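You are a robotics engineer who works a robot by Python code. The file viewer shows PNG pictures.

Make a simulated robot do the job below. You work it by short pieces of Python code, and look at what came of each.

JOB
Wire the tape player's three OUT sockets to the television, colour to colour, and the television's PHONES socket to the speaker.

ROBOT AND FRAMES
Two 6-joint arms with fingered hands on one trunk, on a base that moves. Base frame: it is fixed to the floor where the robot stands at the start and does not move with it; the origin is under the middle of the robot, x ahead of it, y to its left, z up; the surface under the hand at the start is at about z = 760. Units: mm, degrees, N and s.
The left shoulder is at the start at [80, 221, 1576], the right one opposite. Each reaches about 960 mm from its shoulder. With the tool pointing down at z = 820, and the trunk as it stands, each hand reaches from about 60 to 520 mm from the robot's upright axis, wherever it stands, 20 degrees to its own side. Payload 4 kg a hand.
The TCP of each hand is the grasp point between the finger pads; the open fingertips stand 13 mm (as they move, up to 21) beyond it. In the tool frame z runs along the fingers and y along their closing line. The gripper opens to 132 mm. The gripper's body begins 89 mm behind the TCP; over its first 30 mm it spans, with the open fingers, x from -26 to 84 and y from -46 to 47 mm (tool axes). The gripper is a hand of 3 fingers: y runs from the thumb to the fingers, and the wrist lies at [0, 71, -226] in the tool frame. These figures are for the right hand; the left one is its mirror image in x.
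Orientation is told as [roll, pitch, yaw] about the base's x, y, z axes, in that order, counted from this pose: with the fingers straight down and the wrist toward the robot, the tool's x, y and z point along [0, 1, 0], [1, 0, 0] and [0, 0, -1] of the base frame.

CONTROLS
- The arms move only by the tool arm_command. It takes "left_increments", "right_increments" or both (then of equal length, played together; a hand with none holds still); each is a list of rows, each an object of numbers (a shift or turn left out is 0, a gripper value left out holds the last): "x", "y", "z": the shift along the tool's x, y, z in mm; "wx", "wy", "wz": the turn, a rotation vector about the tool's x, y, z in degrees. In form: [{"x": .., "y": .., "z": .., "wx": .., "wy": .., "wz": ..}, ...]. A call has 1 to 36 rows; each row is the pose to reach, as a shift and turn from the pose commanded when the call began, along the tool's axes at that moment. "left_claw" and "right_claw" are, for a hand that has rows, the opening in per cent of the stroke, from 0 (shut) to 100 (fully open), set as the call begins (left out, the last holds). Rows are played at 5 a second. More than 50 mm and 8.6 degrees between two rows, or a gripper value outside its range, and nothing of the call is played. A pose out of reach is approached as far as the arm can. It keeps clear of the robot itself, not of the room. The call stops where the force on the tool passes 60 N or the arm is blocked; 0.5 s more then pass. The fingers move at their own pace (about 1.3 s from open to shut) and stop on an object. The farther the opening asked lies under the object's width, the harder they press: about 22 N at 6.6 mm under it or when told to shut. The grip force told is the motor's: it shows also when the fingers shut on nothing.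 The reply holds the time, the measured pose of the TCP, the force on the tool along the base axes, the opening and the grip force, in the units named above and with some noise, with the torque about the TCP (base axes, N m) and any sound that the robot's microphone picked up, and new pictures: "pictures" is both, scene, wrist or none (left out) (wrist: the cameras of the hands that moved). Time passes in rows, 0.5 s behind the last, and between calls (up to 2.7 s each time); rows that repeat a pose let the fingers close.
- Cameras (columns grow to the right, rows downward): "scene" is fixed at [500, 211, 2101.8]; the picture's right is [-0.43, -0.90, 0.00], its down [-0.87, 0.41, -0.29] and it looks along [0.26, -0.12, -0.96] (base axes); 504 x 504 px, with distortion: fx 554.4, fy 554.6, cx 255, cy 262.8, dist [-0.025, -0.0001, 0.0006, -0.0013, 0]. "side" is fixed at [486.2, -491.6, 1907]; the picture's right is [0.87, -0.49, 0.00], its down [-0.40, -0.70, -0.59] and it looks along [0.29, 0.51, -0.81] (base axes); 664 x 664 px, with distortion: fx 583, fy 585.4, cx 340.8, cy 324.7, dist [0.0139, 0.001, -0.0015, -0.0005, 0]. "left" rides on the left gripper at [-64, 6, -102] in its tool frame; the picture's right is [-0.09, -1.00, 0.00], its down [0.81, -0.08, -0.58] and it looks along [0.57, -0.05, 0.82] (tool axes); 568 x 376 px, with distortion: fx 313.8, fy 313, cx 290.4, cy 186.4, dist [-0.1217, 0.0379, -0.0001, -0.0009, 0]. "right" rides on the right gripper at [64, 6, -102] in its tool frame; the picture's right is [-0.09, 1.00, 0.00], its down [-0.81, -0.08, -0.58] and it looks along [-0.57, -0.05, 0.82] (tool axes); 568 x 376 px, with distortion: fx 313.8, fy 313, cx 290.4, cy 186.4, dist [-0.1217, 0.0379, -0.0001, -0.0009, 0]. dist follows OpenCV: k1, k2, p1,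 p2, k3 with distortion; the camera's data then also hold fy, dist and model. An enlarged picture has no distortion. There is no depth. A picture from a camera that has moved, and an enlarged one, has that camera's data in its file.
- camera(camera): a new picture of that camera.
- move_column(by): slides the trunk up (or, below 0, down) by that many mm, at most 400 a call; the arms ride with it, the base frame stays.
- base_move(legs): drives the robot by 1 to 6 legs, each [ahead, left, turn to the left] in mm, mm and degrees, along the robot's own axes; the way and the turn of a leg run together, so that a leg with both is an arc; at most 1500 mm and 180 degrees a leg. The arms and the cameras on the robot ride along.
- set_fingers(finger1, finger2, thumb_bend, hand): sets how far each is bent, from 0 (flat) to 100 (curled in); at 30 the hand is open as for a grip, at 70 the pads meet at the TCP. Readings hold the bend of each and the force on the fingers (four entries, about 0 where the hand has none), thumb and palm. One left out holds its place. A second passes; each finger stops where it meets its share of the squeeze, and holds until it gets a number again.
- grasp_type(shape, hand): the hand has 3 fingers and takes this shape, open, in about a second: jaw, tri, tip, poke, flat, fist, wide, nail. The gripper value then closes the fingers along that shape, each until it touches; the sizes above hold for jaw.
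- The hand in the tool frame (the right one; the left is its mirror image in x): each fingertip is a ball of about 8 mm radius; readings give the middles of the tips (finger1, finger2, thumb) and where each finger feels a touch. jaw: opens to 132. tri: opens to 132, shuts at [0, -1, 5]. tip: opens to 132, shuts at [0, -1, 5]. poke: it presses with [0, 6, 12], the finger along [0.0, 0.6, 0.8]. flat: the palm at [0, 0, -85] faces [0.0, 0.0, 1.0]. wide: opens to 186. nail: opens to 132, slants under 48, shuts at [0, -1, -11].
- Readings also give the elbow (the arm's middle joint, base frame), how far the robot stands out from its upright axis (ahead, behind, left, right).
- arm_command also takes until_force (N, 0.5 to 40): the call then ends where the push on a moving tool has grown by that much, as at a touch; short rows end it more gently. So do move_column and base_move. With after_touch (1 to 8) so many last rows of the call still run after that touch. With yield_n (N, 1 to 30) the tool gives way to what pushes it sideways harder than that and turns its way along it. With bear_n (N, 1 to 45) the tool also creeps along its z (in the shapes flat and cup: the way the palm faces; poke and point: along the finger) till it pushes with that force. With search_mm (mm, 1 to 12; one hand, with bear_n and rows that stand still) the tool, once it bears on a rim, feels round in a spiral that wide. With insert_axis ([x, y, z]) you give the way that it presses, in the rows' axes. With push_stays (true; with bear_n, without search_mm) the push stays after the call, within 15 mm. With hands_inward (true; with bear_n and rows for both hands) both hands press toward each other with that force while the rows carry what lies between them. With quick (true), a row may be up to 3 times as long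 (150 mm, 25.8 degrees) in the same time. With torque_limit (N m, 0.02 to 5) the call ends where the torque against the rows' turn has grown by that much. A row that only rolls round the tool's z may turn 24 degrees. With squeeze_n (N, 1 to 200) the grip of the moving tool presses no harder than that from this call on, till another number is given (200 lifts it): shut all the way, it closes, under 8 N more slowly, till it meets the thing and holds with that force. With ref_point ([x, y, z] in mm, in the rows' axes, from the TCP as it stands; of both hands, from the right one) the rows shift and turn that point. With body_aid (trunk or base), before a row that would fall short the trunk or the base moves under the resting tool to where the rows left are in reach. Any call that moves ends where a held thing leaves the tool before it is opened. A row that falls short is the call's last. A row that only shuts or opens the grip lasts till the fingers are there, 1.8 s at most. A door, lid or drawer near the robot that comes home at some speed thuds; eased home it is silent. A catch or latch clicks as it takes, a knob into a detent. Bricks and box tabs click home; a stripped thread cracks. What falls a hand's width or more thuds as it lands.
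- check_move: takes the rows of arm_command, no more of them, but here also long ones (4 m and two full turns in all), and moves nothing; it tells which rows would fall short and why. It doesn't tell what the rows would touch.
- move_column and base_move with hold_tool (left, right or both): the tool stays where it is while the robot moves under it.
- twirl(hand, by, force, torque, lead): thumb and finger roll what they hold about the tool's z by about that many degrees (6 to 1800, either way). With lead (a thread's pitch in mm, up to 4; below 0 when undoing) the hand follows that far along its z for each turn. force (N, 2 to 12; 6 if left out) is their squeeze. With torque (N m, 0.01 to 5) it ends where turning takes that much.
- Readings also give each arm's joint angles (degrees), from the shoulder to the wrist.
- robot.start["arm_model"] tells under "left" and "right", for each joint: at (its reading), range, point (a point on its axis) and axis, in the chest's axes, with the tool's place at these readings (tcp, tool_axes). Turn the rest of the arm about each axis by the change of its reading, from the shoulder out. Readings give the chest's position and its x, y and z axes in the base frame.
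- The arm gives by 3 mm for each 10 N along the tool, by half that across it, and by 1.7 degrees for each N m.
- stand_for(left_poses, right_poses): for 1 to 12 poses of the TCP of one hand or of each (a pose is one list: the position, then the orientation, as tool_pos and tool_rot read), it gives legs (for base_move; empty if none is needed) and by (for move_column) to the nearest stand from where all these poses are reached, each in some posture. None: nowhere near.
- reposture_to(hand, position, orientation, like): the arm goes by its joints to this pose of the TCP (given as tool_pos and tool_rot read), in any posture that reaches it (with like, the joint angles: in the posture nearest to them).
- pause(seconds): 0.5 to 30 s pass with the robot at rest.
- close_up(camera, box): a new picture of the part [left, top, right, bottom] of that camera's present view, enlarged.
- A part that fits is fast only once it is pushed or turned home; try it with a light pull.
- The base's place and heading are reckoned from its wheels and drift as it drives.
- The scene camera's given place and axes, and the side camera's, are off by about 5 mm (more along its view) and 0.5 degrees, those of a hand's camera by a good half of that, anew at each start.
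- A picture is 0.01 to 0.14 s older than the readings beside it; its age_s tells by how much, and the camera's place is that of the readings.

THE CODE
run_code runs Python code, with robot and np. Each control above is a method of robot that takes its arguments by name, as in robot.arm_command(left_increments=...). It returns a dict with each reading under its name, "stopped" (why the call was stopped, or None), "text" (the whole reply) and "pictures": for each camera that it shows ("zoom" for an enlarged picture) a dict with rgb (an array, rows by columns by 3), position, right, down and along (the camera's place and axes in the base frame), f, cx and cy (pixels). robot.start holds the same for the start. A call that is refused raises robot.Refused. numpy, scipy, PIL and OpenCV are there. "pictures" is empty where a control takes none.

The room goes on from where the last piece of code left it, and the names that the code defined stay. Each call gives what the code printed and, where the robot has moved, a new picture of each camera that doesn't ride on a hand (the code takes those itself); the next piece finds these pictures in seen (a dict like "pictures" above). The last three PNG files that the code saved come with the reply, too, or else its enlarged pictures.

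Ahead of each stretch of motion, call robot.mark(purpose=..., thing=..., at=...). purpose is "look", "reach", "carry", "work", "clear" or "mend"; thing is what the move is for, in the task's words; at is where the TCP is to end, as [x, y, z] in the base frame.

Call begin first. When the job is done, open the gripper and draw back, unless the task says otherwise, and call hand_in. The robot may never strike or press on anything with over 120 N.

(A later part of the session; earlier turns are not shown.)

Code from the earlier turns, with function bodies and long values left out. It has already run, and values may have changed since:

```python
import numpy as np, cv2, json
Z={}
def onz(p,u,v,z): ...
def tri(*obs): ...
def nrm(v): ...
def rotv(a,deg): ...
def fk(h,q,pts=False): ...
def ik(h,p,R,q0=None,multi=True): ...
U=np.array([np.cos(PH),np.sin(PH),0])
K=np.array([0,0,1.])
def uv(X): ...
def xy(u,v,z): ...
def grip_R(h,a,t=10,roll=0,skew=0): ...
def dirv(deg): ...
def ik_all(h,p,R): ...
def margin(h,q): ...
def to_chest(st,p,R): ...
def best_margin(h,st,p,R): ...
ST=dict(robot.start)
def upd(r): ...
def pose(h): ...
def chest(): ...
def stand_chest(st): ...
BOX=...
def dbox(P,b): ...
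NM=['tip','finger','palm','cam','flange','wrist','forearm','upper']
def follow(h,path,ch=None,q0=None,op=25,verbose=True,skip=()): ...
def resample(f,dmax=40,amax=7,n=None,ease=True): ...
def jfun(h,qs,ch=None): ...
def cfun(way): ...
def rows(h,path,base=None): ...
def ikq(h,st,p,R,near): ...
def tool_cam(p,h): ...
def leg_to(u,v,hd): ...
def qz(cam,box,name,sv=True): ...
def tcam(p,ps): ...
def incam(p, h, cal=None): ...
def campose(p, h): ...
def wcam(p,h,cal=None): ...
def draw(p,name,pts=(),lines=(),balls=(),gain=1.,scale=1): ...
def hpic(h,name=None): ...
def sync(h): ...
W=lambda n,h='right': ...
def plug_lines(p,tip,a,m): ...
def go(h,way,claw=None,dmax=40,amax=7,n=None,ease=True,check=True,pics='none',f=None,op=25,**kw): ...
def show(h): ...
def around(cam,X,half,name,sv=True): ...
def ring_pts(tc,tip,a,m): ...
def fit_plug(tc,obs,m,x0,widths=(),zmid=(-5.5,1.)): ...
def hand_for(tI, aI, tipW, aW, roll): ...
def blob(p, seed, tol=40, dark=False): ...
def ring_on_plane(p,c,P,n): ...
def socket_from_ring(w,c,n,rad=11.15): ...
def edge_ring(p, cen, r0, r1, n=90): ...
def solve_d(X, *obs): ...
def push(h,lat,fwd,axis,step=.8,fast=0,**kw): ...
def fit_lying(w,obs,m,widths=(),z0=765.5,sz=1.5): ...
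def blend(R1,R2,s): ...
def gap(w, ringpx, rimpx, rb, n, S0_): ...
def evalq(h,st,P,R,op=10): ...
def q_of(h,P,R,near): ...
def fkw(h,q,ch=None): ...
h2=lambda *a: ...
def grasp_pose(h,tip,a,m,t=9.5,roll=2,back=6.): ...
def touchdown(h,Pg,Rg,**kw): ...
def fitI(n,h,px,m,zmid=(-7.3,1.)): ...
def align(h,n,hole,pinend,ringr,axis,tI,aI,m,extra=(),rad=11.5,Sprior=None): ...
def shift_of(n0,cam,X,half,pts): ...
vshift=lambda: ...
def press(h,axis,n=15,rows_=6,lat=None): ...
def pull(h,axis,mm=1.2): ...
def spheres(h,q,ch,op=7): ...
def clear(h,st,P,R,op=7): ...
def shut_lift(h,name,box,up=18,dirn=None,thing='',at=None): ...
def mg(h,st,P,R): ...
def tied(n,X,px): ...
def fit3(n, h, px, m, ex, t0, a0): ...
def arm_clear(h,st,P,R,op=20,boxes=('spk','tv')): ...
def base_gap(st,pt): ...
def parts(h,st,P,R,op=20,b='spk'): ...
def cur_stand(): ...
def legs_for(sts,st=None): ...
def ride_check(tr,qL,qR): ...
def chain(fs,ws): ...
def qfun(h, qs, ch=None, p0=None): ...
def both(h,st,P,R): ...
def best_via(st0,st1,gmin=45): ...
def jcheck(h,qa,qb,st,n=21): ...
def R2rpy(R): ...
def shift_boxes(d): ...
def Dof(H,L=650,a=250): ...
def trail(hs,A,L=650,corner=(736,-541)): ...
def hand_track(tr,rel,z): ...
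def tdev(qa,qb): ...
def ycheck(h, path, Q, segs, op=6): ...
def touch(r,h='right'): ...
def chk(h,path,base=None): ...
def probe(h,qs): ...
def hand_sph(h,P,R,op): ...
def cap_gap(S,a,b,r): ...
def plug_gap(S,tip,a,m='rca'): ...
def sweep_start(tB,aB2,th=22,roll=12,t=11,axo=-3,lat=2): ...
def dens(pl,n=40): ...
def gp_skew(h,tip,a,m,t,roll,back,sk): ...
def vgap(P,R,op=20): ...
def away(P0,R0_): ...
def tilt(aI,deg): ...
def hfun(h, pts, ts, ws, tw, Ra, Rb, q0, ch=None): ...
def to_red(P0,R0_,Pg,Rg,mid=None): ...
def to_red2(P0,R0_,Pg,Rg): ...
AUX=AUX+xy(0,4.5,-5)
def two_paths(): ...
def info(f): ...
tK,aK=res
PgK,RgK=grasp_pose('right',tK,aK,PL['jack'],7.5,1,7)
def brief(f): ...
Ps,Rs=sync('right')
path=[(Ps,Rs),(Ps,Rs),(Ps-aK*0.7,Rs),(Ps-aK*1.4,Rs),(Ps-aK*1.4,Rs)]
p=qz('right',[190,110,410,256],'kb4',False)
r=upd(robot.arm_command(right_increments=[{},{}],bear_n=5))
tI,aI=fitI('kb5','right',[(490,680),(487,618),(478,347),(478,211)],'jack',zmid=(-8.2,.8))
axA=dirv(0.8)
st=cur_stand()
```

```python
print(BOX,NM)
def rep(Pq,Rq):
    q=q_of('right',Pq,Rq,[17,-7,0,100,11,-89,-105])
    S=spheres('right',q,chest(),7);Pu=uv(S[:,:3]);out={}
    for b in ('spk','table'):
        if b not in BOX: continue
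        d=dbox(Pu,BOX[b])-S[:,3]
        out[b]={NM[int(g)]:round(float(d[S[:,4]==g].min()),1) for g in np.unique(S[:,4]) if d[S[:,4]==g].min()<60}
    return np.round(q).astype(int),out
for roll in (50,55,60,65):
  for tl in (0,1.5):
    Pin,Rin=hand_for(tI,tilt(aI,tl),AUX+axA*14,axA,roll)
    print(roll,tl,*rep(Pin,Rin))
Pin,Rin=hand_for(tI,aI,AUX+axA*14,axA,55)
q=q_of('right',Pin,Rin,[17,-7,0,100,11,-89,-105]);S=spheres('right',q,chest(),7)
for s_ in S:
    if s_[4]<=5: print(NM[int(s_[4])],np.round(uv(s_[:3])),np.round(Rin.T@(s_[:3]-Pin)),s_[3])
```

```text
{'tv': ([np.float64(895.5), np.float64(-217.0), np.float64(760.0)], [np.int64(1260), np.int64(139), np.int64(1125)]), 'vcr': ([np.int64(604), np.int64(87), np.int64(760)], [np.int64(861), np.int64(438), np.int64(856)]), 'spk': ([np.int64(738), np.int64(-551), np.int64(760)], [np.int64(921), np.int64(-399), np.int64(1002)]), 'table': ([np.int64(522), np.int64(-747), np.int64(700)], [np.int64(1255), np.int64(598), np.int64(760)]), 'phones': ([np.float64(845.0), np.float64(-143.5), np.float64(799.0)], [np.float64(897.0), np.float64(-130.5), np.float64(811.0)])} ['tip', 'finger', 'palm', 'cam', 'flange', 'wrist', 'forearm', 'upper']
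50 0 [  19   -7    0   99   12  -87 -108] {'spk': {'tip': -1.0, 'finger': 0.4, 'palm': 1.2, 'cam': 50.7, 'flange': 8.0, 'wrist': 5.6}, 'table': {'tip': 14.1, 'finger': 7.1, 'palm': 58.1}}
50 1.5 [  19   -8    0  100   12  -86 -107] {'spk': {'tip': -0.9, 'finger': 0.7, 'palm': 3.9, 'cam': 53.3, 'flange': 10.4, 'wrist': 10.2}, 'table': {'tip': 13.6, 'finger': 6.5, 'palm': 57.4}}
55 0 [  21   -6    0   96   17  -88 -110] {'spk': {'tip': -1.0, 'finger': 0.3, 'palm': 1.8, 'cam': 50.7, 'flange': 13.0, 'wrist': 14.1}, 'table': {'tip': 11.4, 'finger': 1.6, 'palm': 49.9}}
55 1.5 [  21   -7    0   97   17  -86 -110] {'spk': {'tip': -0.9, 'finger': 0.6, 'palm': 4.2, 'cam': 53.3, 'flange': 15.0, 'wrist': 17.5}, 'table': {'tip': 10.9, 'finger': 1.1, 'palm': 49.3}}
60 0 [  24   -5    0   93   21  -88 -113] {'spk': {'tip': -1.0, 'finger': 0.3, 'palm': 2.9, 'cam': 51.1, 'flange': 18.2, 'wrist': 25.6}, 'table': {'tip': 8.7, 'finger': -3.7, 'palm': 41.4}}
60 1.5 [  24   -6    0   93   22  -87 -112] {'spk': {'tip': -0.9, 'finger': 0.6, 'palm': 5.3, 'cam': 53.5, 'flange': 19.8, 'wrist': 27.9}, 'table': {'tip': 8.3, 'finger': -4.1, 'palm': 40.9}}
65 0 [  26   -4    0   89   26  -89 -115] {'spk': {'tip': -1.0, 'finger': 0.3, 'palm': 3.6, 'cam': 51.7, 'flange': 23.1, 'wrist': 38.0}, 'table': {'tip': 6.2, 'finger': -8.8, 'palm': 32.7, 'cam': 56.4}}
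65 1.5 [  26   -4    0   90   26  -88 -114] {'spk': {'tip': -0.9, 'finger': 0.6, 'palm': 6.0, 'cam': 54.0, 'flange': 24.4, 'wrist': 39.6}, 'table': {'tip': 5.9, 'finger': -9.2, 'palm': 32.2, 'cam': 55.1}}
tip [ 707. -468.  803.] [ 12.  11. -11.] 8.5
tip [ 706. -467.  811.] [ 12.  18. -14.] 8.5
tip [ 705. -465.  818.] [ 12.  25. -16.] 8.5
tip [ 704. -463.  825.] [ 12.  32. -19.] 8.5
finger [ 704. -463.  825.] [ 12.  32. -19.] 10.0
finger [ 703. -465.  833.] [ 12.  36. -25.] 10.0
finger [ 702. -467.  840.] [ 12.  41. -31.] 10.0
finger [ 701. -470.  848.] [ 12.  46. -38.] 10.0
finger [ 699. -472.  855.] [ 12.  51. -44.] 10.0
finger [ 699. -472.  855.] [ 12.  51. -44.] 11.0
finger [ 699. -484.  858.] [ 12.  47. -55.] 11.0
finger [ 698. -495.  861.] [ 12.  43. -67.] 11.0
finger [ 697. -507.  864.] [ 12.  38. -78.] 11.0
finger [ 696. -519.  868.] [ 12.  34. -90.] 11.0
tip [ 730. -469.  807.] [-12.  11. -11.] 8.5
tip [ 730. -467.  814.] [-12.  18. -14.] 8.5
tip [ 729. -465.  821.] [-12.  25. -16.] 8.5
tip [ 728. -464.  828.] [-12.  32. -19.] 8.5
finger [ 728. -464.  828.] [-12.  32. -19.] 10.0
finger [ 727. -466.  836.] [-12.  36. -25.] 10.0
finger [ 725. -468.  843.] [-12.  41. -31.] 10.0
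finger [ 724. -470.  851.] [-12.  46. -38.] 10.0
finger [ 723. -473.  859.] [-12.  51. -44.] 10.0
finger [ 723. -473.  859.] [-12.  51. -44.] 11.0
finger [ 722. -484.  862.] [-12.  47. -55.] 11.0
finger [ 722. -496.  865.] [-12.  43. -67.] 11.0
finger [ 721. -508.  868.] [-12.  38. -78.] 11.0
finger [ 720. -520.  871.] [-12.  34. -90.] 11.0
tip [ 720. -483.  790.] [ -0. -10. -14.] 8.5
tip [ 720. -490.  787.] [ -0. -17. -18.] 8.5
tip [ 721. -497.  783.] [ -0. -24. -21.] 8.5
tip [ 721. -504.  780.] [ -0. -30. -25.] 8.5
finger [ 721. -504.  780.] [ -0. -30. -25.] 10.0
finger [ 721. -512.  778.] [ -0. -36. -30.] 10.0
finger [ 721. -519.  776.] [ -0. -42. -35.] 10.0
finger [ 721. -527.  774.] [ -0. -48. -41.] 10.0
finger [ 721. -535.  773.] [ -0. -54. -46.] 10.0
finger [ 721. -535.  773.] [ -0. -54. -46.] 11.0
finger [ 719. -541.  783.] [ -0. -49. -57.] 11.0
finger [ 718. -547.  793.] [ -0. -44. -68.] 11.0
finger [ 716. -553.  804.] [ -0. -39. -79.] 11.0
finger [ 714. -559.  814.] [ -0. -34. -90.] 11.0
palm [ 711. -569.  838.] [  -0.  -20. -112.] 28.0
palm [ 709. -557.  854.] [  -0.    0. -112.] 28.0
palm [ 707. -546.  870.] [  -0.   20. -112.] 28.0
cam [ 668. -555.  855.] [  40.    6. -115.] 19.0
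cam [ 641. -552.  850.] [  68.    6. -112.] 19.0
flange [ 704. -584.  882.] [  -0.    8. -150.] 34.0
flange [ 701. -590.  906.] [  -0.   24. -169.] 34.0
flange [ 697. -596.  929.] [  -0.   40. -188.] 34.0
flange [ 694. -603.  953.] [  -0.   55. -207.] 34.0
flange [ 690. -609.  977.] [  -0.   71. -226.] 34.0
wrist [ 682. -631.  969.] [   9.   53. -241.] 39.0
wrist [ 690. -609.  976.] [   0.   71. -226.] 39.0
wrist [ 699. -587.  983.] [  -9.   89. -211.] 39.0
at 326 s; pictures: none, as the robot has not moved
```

```python
p=qz('scene',[180,250,340,410],'c_slack',False);draw(p,'o.png',gain=1.6,scale=2)
ROLL=48;aT=tilt(aI,1.2)
AUXg=AUX+K*2.5
Pf,Rf=hand_for(tI,aT,AUXg-axA*12,axA,ROLL)
qf=q_of('right',Pf,Rf,[17,-7,0,100,11,-89,-105]);print(uv(Pf),np.round(qf))
Ps,Rs=sync('right');q0=np.array(ST['right_joint angles'],float)
pts=[Ps,xy(678,-62,806),xy(668,-240,818),xy(674,-420,803),Pf]
fA=hfun('right',pts,[0,.11,.48,.87,1],[q0[4:],q0[4:]+(qf[4:]-q0[4:])*np.array([.15,.3,.3]),qf[4:]],[0,.3,1],Rs,Rf,q0)
pathA=resample(fA,dmax=24,amax=5)
print(len(pathA));follow('right',pathA,op=7);print(chk('right',pathA))
for Pq,Rq in pathA[::3]+[pathA[-1]]: print(np.round(uv(Pq)),np.round(uv(Rq@aI),2),np.round(uv(Rq[:,2]),2))
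```

```text
[ 694.9  -466.43  791.57] [  19.  -12.    0.  104.   10.  -86. -108.]
24
  right 24 rows; joint margin 29 at row 23 min|q6| 70 end [  19.  -12.  104.   10.  -86. -108.] {'spk:tip': (25, 23), 'spk:palm': (25, 13), 'table:tip': (17, 23), 'table:finger': (11, 23)}
every row is in reach
[681. -31. 786.] [0.23 0.97 0.05] [ 0.01  0.17 -0.99]
[675. -95. 811.] [0.31 0.94 0.15] [ 0.03  0.27 -0.96]
[ 671. -166.  816.] [0.42 0.89 0.16] [ 0.    0.3  -0.95]
[ 668. -237.  818.] [0.56 0.81 0.15] [-0.03  0.34 -0.94]
[ 666. -307.  815.] [0.73 0.67 0.13] [-0.06  0.41 -0.91]
[ 667. -364.  810.] [0.87 0.48 0.1 ] [-0.04  0.5  -0.86]
[ 672. -412.  804.] [0.96 0.27 0.07] [ 0.01  0.6  -0.8 ]
[ 687. -453.  796.] [1.   0.06 0.03] [ 0.1  0.7 -0.7]
[ 695. -466.  792.] [ 1.   -0.    0.01] [ 0.13  0.74 -0.66]
at 326 s; pictures: scene, side, o.png
```

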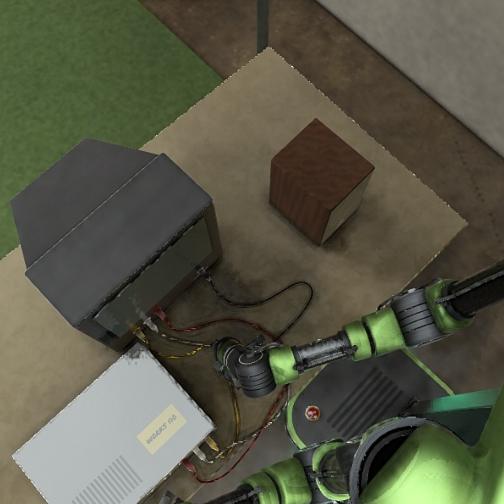

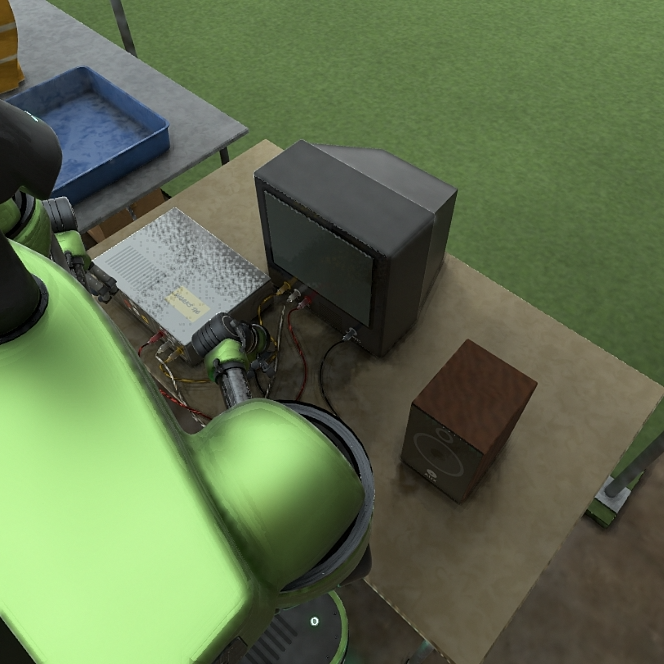

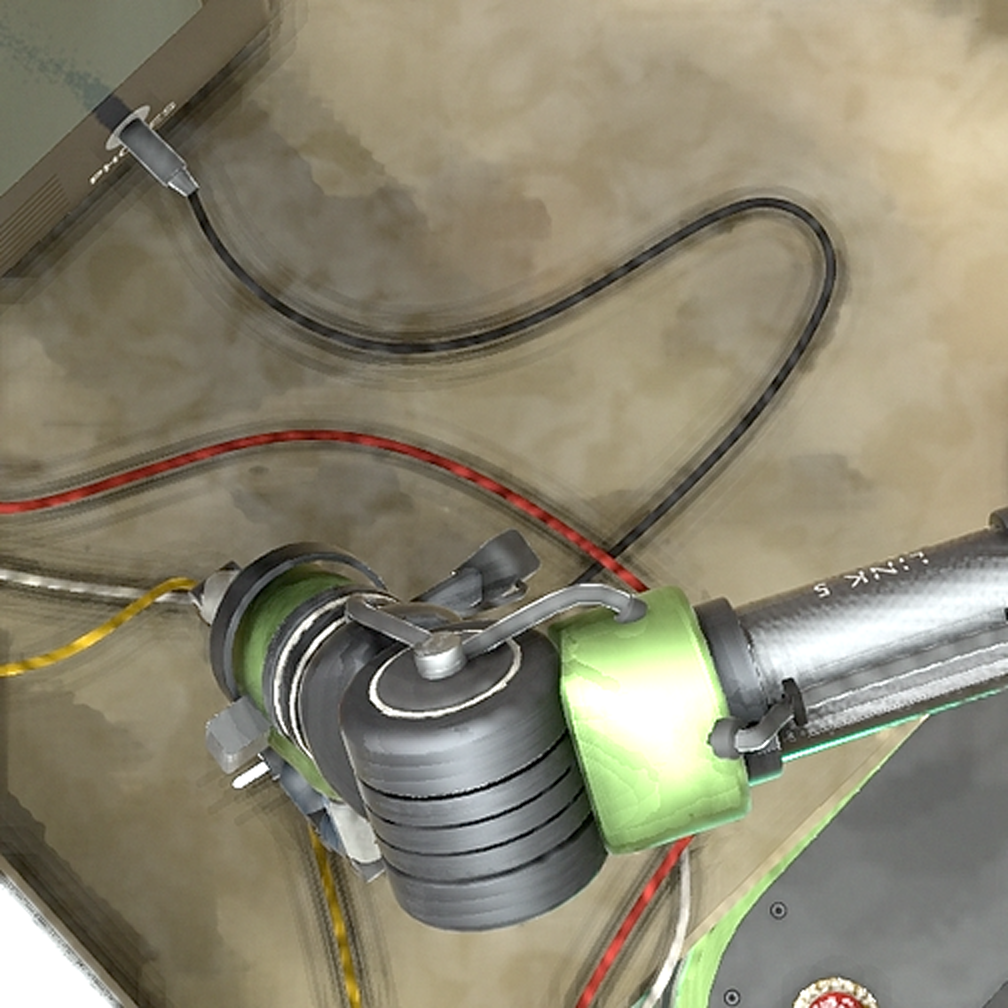

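```python
robot.mark(purpose='carry',thing='black plug to the speaker AUX socket',at=[float(x) for x in Pf])
r=go('right',None,f=fA,dmax=24,amax=5,op=7)
print([l for l in r['text'].split('\n') if 'heard' in l or 'stopped' in l])
p=qz('right',[190,110,410,280],'ka1',False);draw(p,'o.png',gain=2,scale=2)
```

```text
right 24 rows; joint margin 29 at row 23 min|q6| 70 end [  19.  -12.  104.   10.  -86. -108.] {'spk:tip': (25, 23), 'spk:palm': (25, 13), 'table:tip': (17, 23), 'table:finger': (11, 23)}
right uv [ 694.37 -466.95  791.5 ] rpy [-13.4, -47.0, 118.2] F [-0.26  0.73 -0.1 ] M [ 0.01 -0.01  0.  ] open 6.0 grip 15.5 q [19.1, -12.2, 0.0, 105.3, 10.1, -86.7, -107.9]
   tips [[11.9, 10.9, -10.4], [-12.2, 9.2, -10.3], [-0.4, -9.0, -14.6]] ff [5.5, 6.0, 0.1, 0.0, 10.5, 0.0] stopped 
   ['right_touch: [[9.4, 5.2, -7.2], [-9.0, 4.2, -5.9], [-1.0, -5.2, -10.0]]']
[]
at 331 s; pictures: scene, side, o.png
```

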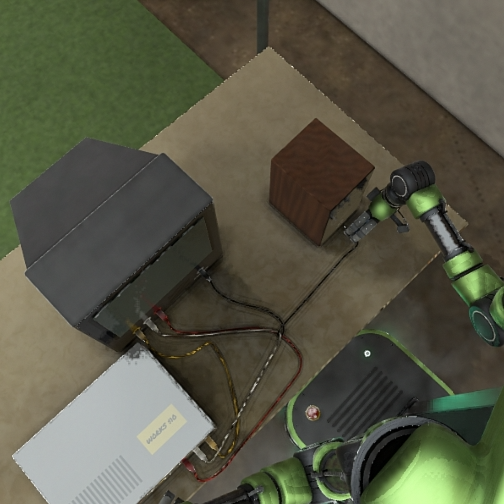

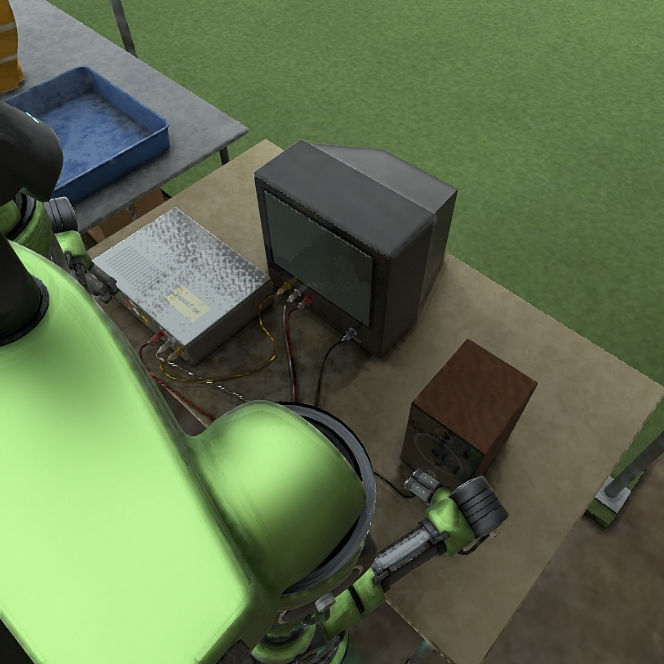

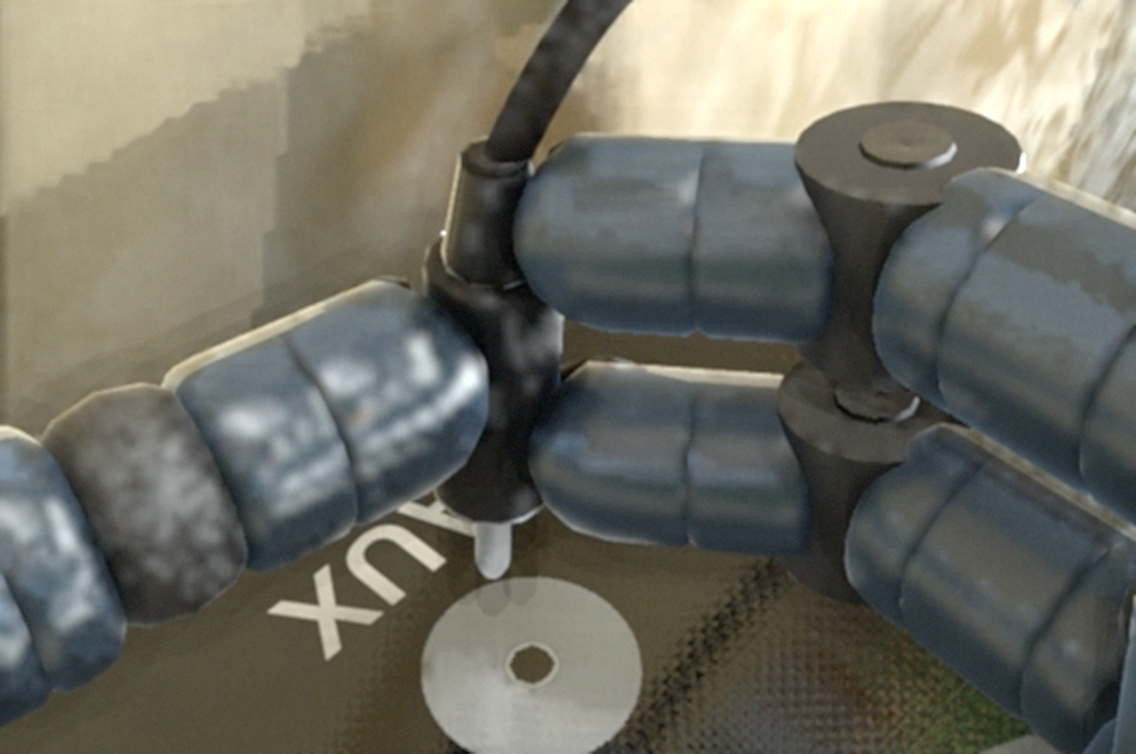

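```python
p=qz('scene',[120,220,380,500],'c_hook',False);draw(p,'o3.png',gain=1.6,scale=2)
p=qz('right',[190,110,410,256],'ka2',False);draw(p,'o.png',gain=2.5,scale=2)
p=qz('right',[240,205,360,285],'ka3',False);draw(p,'o2.png',gain=2,scale=2)
```

```text
at 331 s; pictures: o3.png, o.png, o2.png
```

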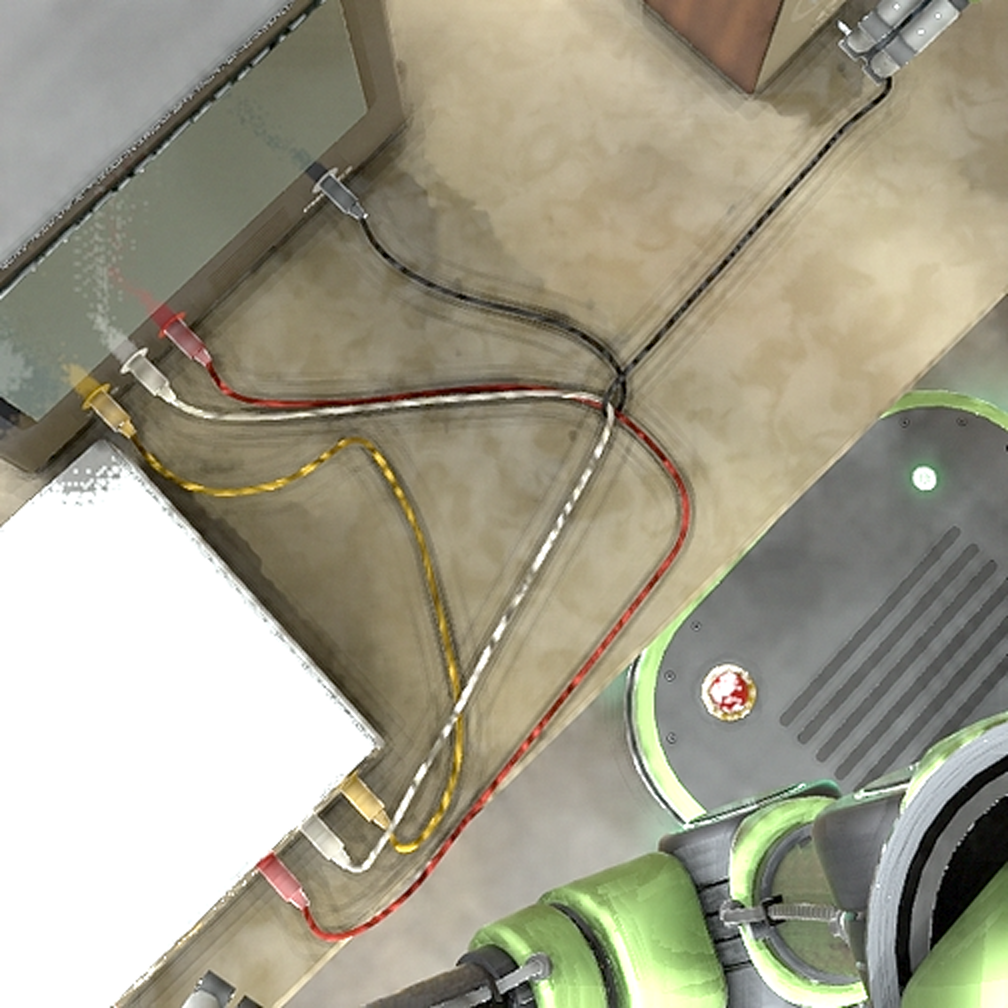

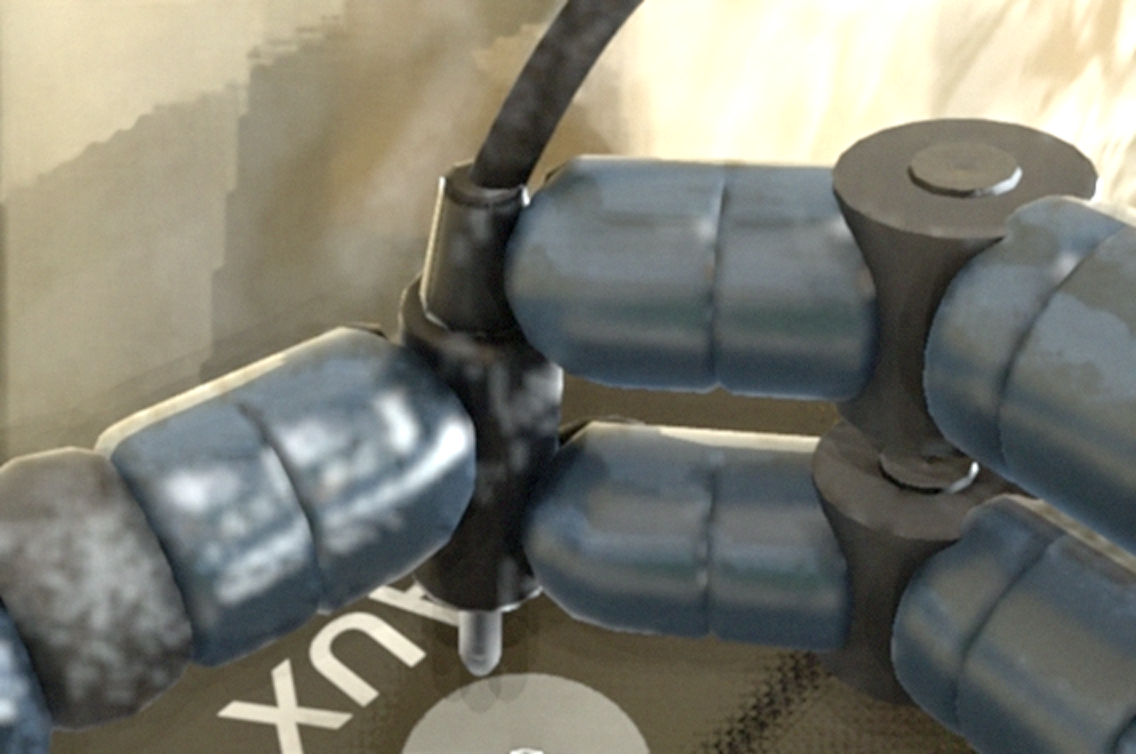

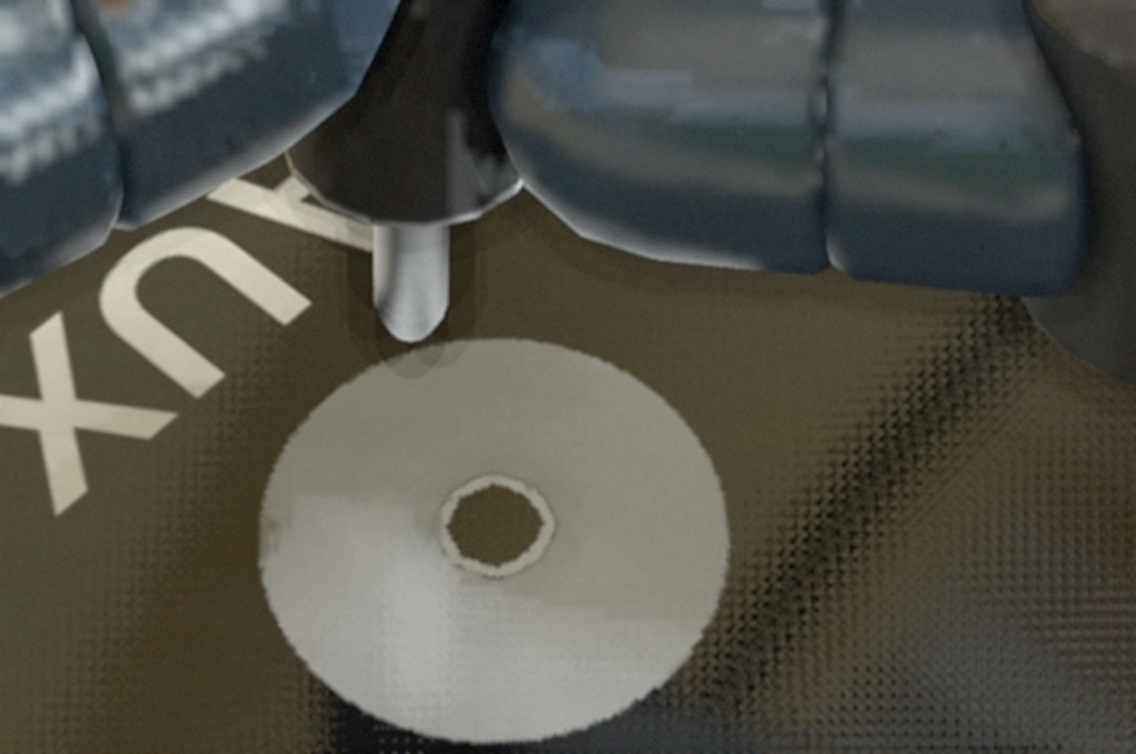

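```python
tI,aI=fitI('ka2','right',[(480,676),(478,612),(478,336),(484,204)],'jack',zmid=(-8.0,.8))
S,d=align('right','ka3',(496,527),(411,343),(85,135),axA,tI,aI,'jack',rad=11.5)
around('scene',AUX-axA*6+K*3,18,'c_g')
around('side',AUX-axA*6+K*3,22,'s_g')
```

```text
tip [-32.85  -4.    -4.36] nose-down 6.4 yaw -6.4 mid [ 0.   -0.3  -8.05] res [-0.6 -0.5  0.4  0.9  1.2 -1.4 -0.9  0.9 -0.1]
   front finger 8.9 behind the face; rear finger 4.6 beyond the rim
socket [ 734.65 -475.38  804.11] fit 0.04 n=64 d by plug fit [ 9.23 -1.8   7.3 ] plug axis [ 1.   -0.02 -0.  ]
depth corr [0. 0.] res [0. 0.] socket [ 734.65 -475.38  804.11] d [ 9.23 -1.8   7.3 ]
at 331 s; pictures: c_g.png, s_g.png
```

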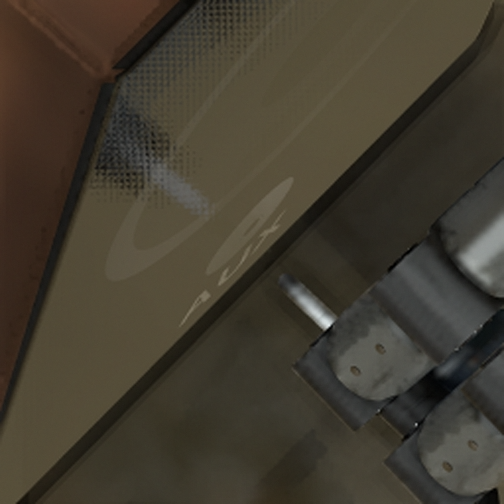

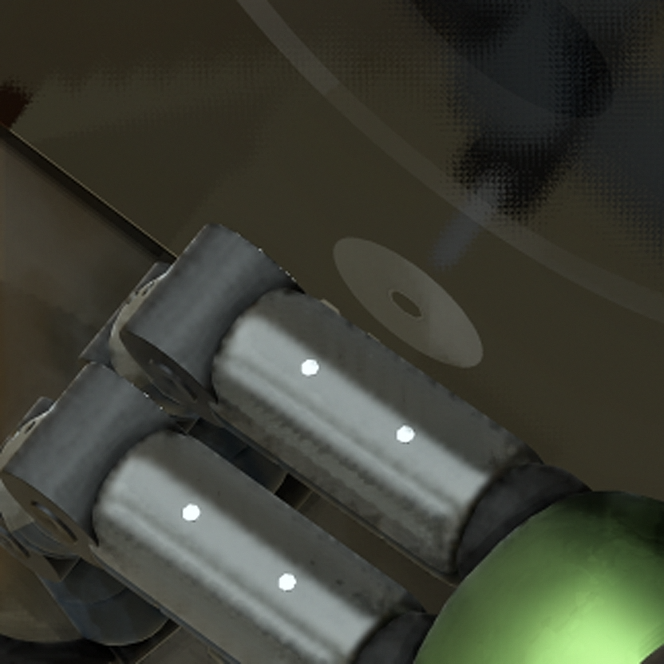

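```python
from PIL import Image
im=Z['c_g']['rgb'][160:330,190:360].astype(float)
im=np.clip((im-30)*2.6,0,255).astype(np.uint8)
Image.fromarray(im).resize((1020,1020),Image.BICUBIC).save('o.png')
print(Z['c_g']['f'],np.linalg.norm(Z['c_g']['position']-AUX))
```

```text
7717.6 1413.0512670525063
at 331 s; pictures: o.png
```

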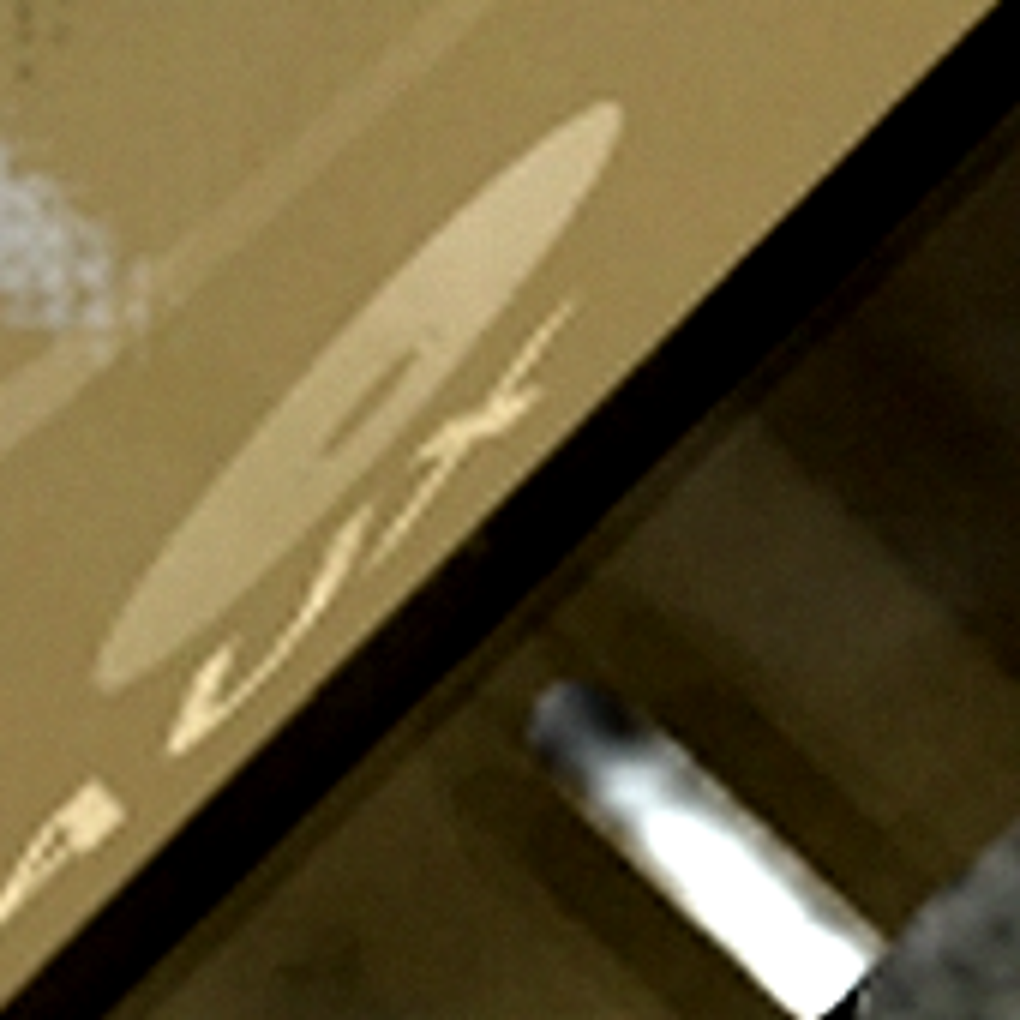

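```python
for rad in (11.5,11.9):
    S,d=align('right','ka3',(496,527),(411,343),(85,135),axA,tI,aI,'jack',[(Z['c_g'],(287.2,282.2),(251.3,226.2),.35)],rad=rad)
    print(d@axA,np.round(uv(d-axA*(d@axA)),2))
print(uv(tri((Z['c_g'],251.3,226.2),(Z['s_g'],405,304))[0]) if True else '')
# direction of the speaker's face from its lower edge in the scene zoom
a=onz(Z['c_g'],190+0/6,160+985/6,760);b=onz(Z['c_g'],190+1000/6,160+0/6,760)
print(uv(a),uv(b),np.degrees(np.arctan2(*(uv(b-a)[[0,1]]*[1,-1]))))
a=onz(Z['c_g'],18,503,765);b=onz(Z['c_g'],476,62,765)
print(uv(a),uv(b),np.degrees(np.arctan2(*(uv(b-a)[[0,1]]*[1,-1]))))
```

```text
socket [ 734.65 -475.38  804.11] fit 0.04 n=64 d by plug fit [ 9.23 -1.8   7.3 ] plug axis [ 1.   -0.02 -0.  ]
depth corr [ 1.24 -0.7 ] res [ 0.6 -0.5  0.1 -0. ] socket [ 735.68 -474.86  803.65] d [10.81 -0.95  6.54]
728.9758338498419 [   6.77 -485.04  803.65]
socket [ 738.82 -473.25  802.26] fit 0.04 n=64 d by plug fit [13.4   0.34  5.45] plug axis [ 1.   -0.02 -0.  ]
depth corr [-2.02  0.98] res [-1.   0.7 -0.1 -0.4] socket [ 737.14 -474.11  803.  ] d [10.95 -0.96  6.61]
730.4506558364831 [   6.76 -484.3   803.  ]
[ 739.16 -477.18  800.11]
[ 737.7  -468.85  760.  ] [ 737.47 -514.67  760.  ] -0.28589971892244087
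[ 735.97 -419.16  765.  ] [ 733.98 -542.78  765.  ] -0.9237042929966497
at 331 s; pictures: none, as the robot has not moved
```

```python
d,S=align('right','ka3',(496,527),(411,343),(85,135),axA,tI,aI,'jack',[(Z['c_g'],(287.2,282.2),(251.3,226.2),.35)],rad=11.8)
axA=dirv(0.0)
lat=d-axA*(d@axA);print(d@axA,uv(lat))
Ps,Rs=sync('right')
tgt=Ps+lat+axA*(d@axA-4.6)
robot.mark(purpose='carry',thing='black plug to the speaker AUX socket',at=[float(x) for x in tgt])
path=[(Ps+lat*a+axA*(d@axA-4.6)*b,Rs) for a,b in ((.4,.2),(.8,.5),(1,.8),(1,1))]
r=upd(robot.arm_command(right_increments=rows('right',path,(Ps,Rs))));show('right');touch(r,'right')
p=qz('right',[240,195,360,275],'ka4',False);draw(p,'o2.png',gain=2,scale=2)
around('scene',AUX-axA*6+K*3,18,'c_g',False)
im=Z['c_g']['rgb'][160:330,190:360].astype(float)
im=np.clip((im-30)*2.6,0,255).astype(np.uint8)
Image.fromarray(im).resize((1020,1020),Image.BICUBIC).save('o.png')
```

```text
socket [ 737.78 -473.78  802.72] fit 0.04 n=64 d by plug fit [12.36 -0.19  5.91] plug axis [ 1.   -0.02 -0.  ]
depth corr [-1.21  0.56] res [-0.6  0.4 -0.1 -0.3] socket [ 736.78 -474.29  803.17] d [10.92 -0.96  6.6 ]
10.918779119160455 [-0.   -0.96  6.6 ]
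right uv [ 701.78 -467.94  798.8 ] rpy [-13.3, -46.8, 118.2] F [0.7  1.34 0.7 ] M [-0.02 -0.02 -0.03] open 6.0 grip 15.8 q [18.9, -11.4, 0.0, 105.7, 10.0, -87.9, -107.5]
   tips [[11.9, 10.9, -10.4], [-12.2, 9.2, -10.3], [-0.4, -9.0, -14.6]] ff [5.4, 6.0, 0.0, 0.1, 10.4, 0.0] stopped 
   ['right_touch: [[8.6, 4.5, -7.3], [-8.5, 4.2, -6.2], [-0.5, -5.4, -10.6]]']
at 333 s; pictures: scene, side, o2.png, o.png
```

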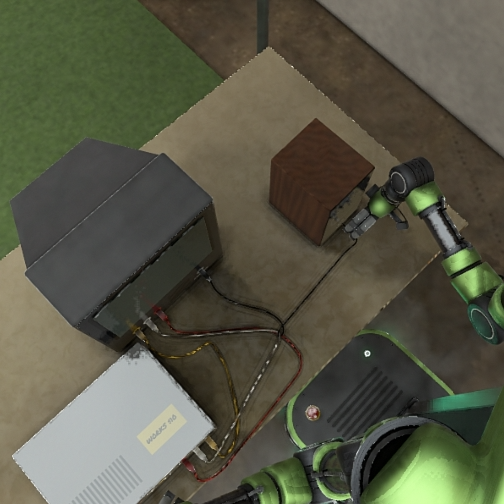

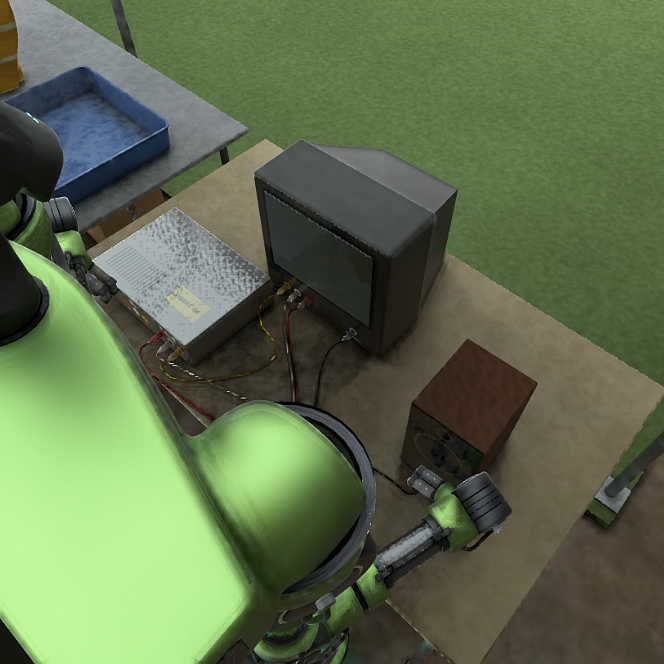

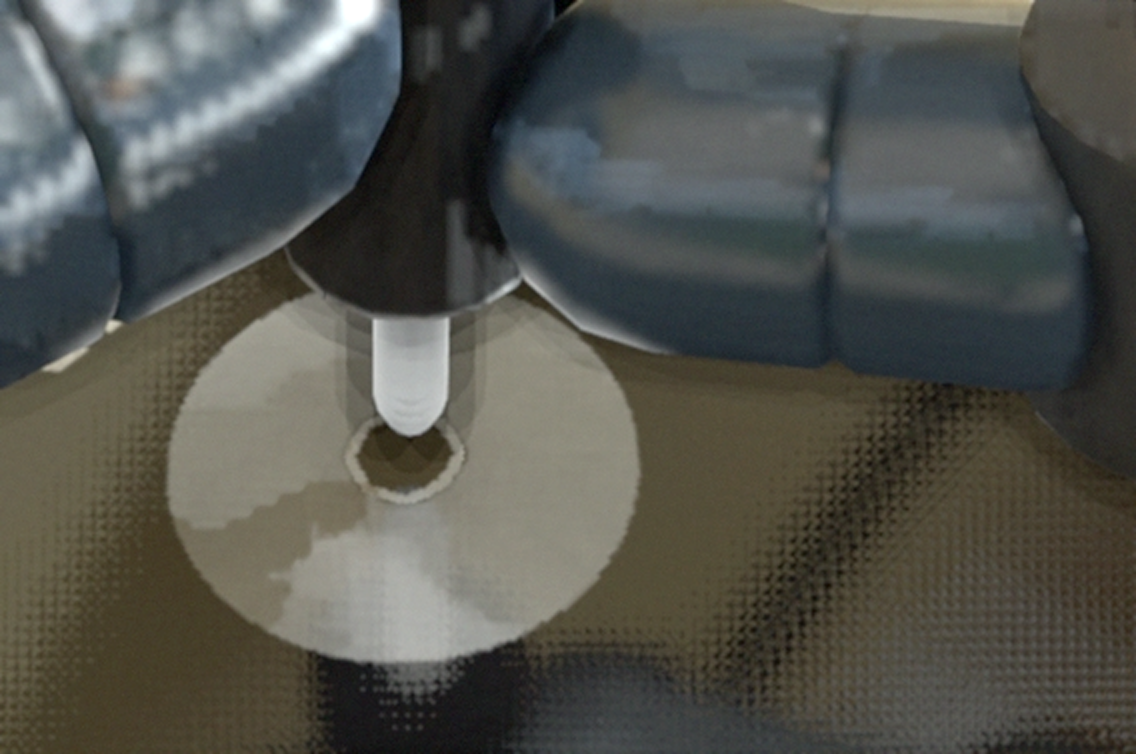

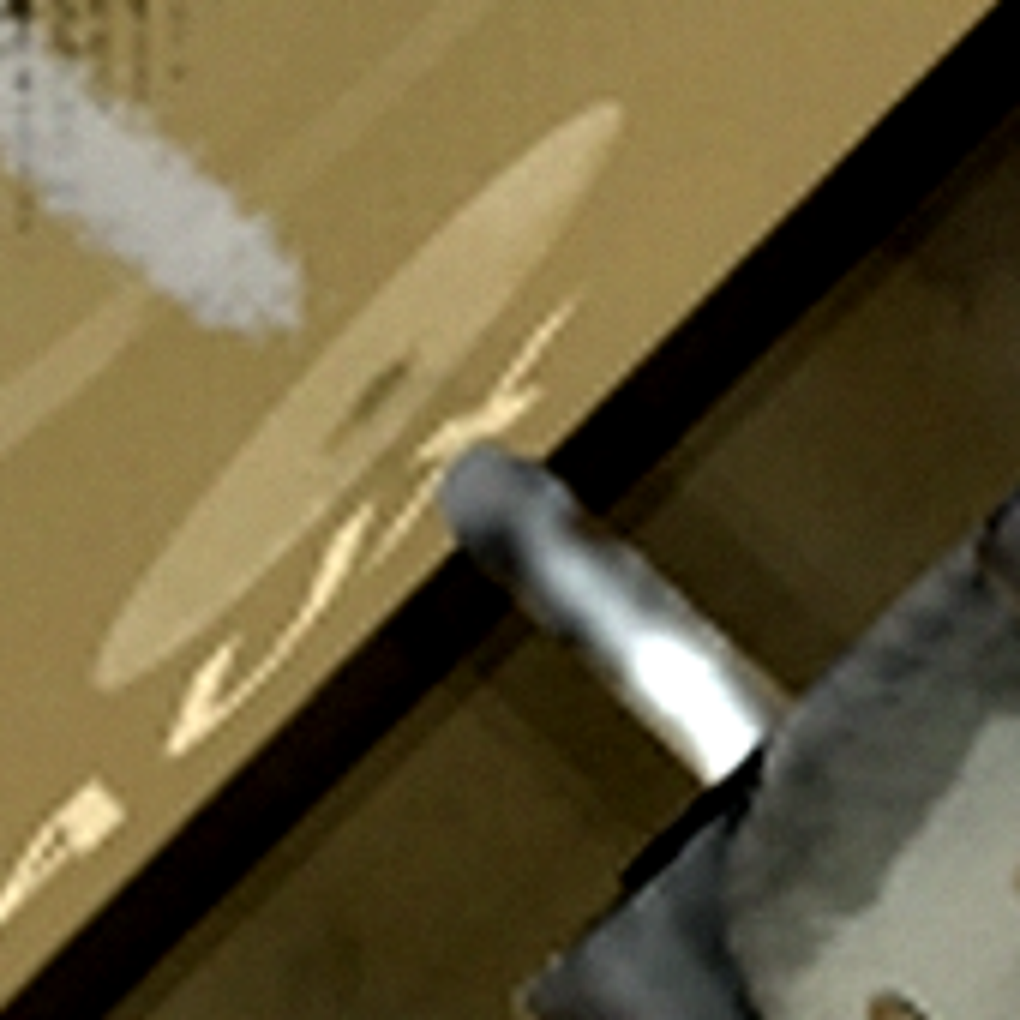

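```python
d,S2=align('right','ka4',(406,456),(411,437),None,axA,tI,aI,'jack',[(Z['c_g'],(272.3,242.7),(251.3,226.2),.35)],Sprior=S)
lat=d-axA*(d@axA);print(d@axA,uv(lat))
brief(push);brief(press);brief(pull)
```

```text
socket [ 736.78 -473.94  804.09] fit 0.00 n=0 d by plug fit [ 4.8   0.05 -0.43] plug axis [ 1.   -0.02 -0.  ]
depth corr [ 0.06 -0.04] res [ 0.  -0.   0.  -0.1] socket [ 736.83 -473.92  804.07] d [ 4.88  0.1  -0.48]
4.880991121323248 [-0.    0.1  -0.48]
push : sync h CALL p0, R_ fast to L1 list np linspace 0 fast int np ceil fast 2.5 / CALL CALL 1 + CALL 1 None CALL s s list np linspace fast, fwd int np ceil fwd, fast - step / CALL CALL 1 + CALL 1 None CALL += s s a_ a_, p0 lat + axis, a_ * + R_ path a_ upd robot arm_command () h '_increments' + rows h, path p0, R_ CALL kw CALL_FUNCTION_EX CALL r show h CALL touch r, h CALL print 'moved' uv sync h CALL 0 p0 - CALL CALL r a_
press : sync h CALL p0, R_ rows h, p0 lat to L1 lat 0 + R_ rows_ * p0, R_ CALL rw upd robot arm_command () h '_increments' + rw n, R_ T axis @ tolist CALL ('bear_n', 'insert_axis') CALL_FUNCTION_EX CALL r show h CALL touch r, h CALL r
pull : sync h CALL p0, R_ rows h, p0 axis, mm * 0.6 * - R_ p0, axis mm * - R_ 3 * + p0, R_ CALL rw upd robot arm_command () h '_increments' + rw CALL_FUNCTION_EX CALL r show h CALL touch r, h CALL print 'mean uv' h '_mean force' + r to L1 uv r, h '_mean force' + CALL CALL r None CALL r
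at 333 s; pictures: none, as the robot has not moved
```

```python
Ps,Rs=sync('right');Pseat=Ps+lat+axA*(d@axA+12.25)
robot.mark(purpose='work',thing='press the black plug into the speaker AUX socket',at=[float(x) for x in Pseat])
r=push('right',lat,d@axA+14,axA,step=.8,fast=1.5,until_force=5)
print([l for l in r['text'].split('\n') if 'heard' in l]);print('to seat',uv(Pseat-sync('right')[0]))
p=qz('right',[220,150,380,260],'ka5',False);draw(p,'o2.png',gain=2,scale=2)
around('scene',AUX-axA*6+K*3,18,'c_g2')
```

```text
right uv [ 713.15 -467.4   798.5 ] rpy [-13.3, -46.8, 118.2] F [-0.63  0.02 -1.1 ] M [-0.03  0.03 -0.05] open 5.5 grip 21.7 q [18.3, -9.8, 0.0, 104.1, 9.9, -87.8, -106.9]
   tips [[11.4, 9.6, -10.3], [-12.2, 9.2, -10.3], [-0.4, -9.0, -14.6]] ff [8.4, 8.6, 0.0, 0.1, 16.7, 0.0] stopped stopped in row 18 (right hand): the force on the tool changed by as much as was asked; the commanded pose now lies on the row's line, as far along as 
   ['right_touch: [[9.8, 5.6, -6.3], [-9.2, 4.0, -5.2], [-2.4, -4.5, -7.6]]']
moved [10.74  0.92 -0.76]
[]
to seat [ 6.39 -0.82  0.28]
at 337 s; pictures: scene, side, o2.png, c_g2.png
```

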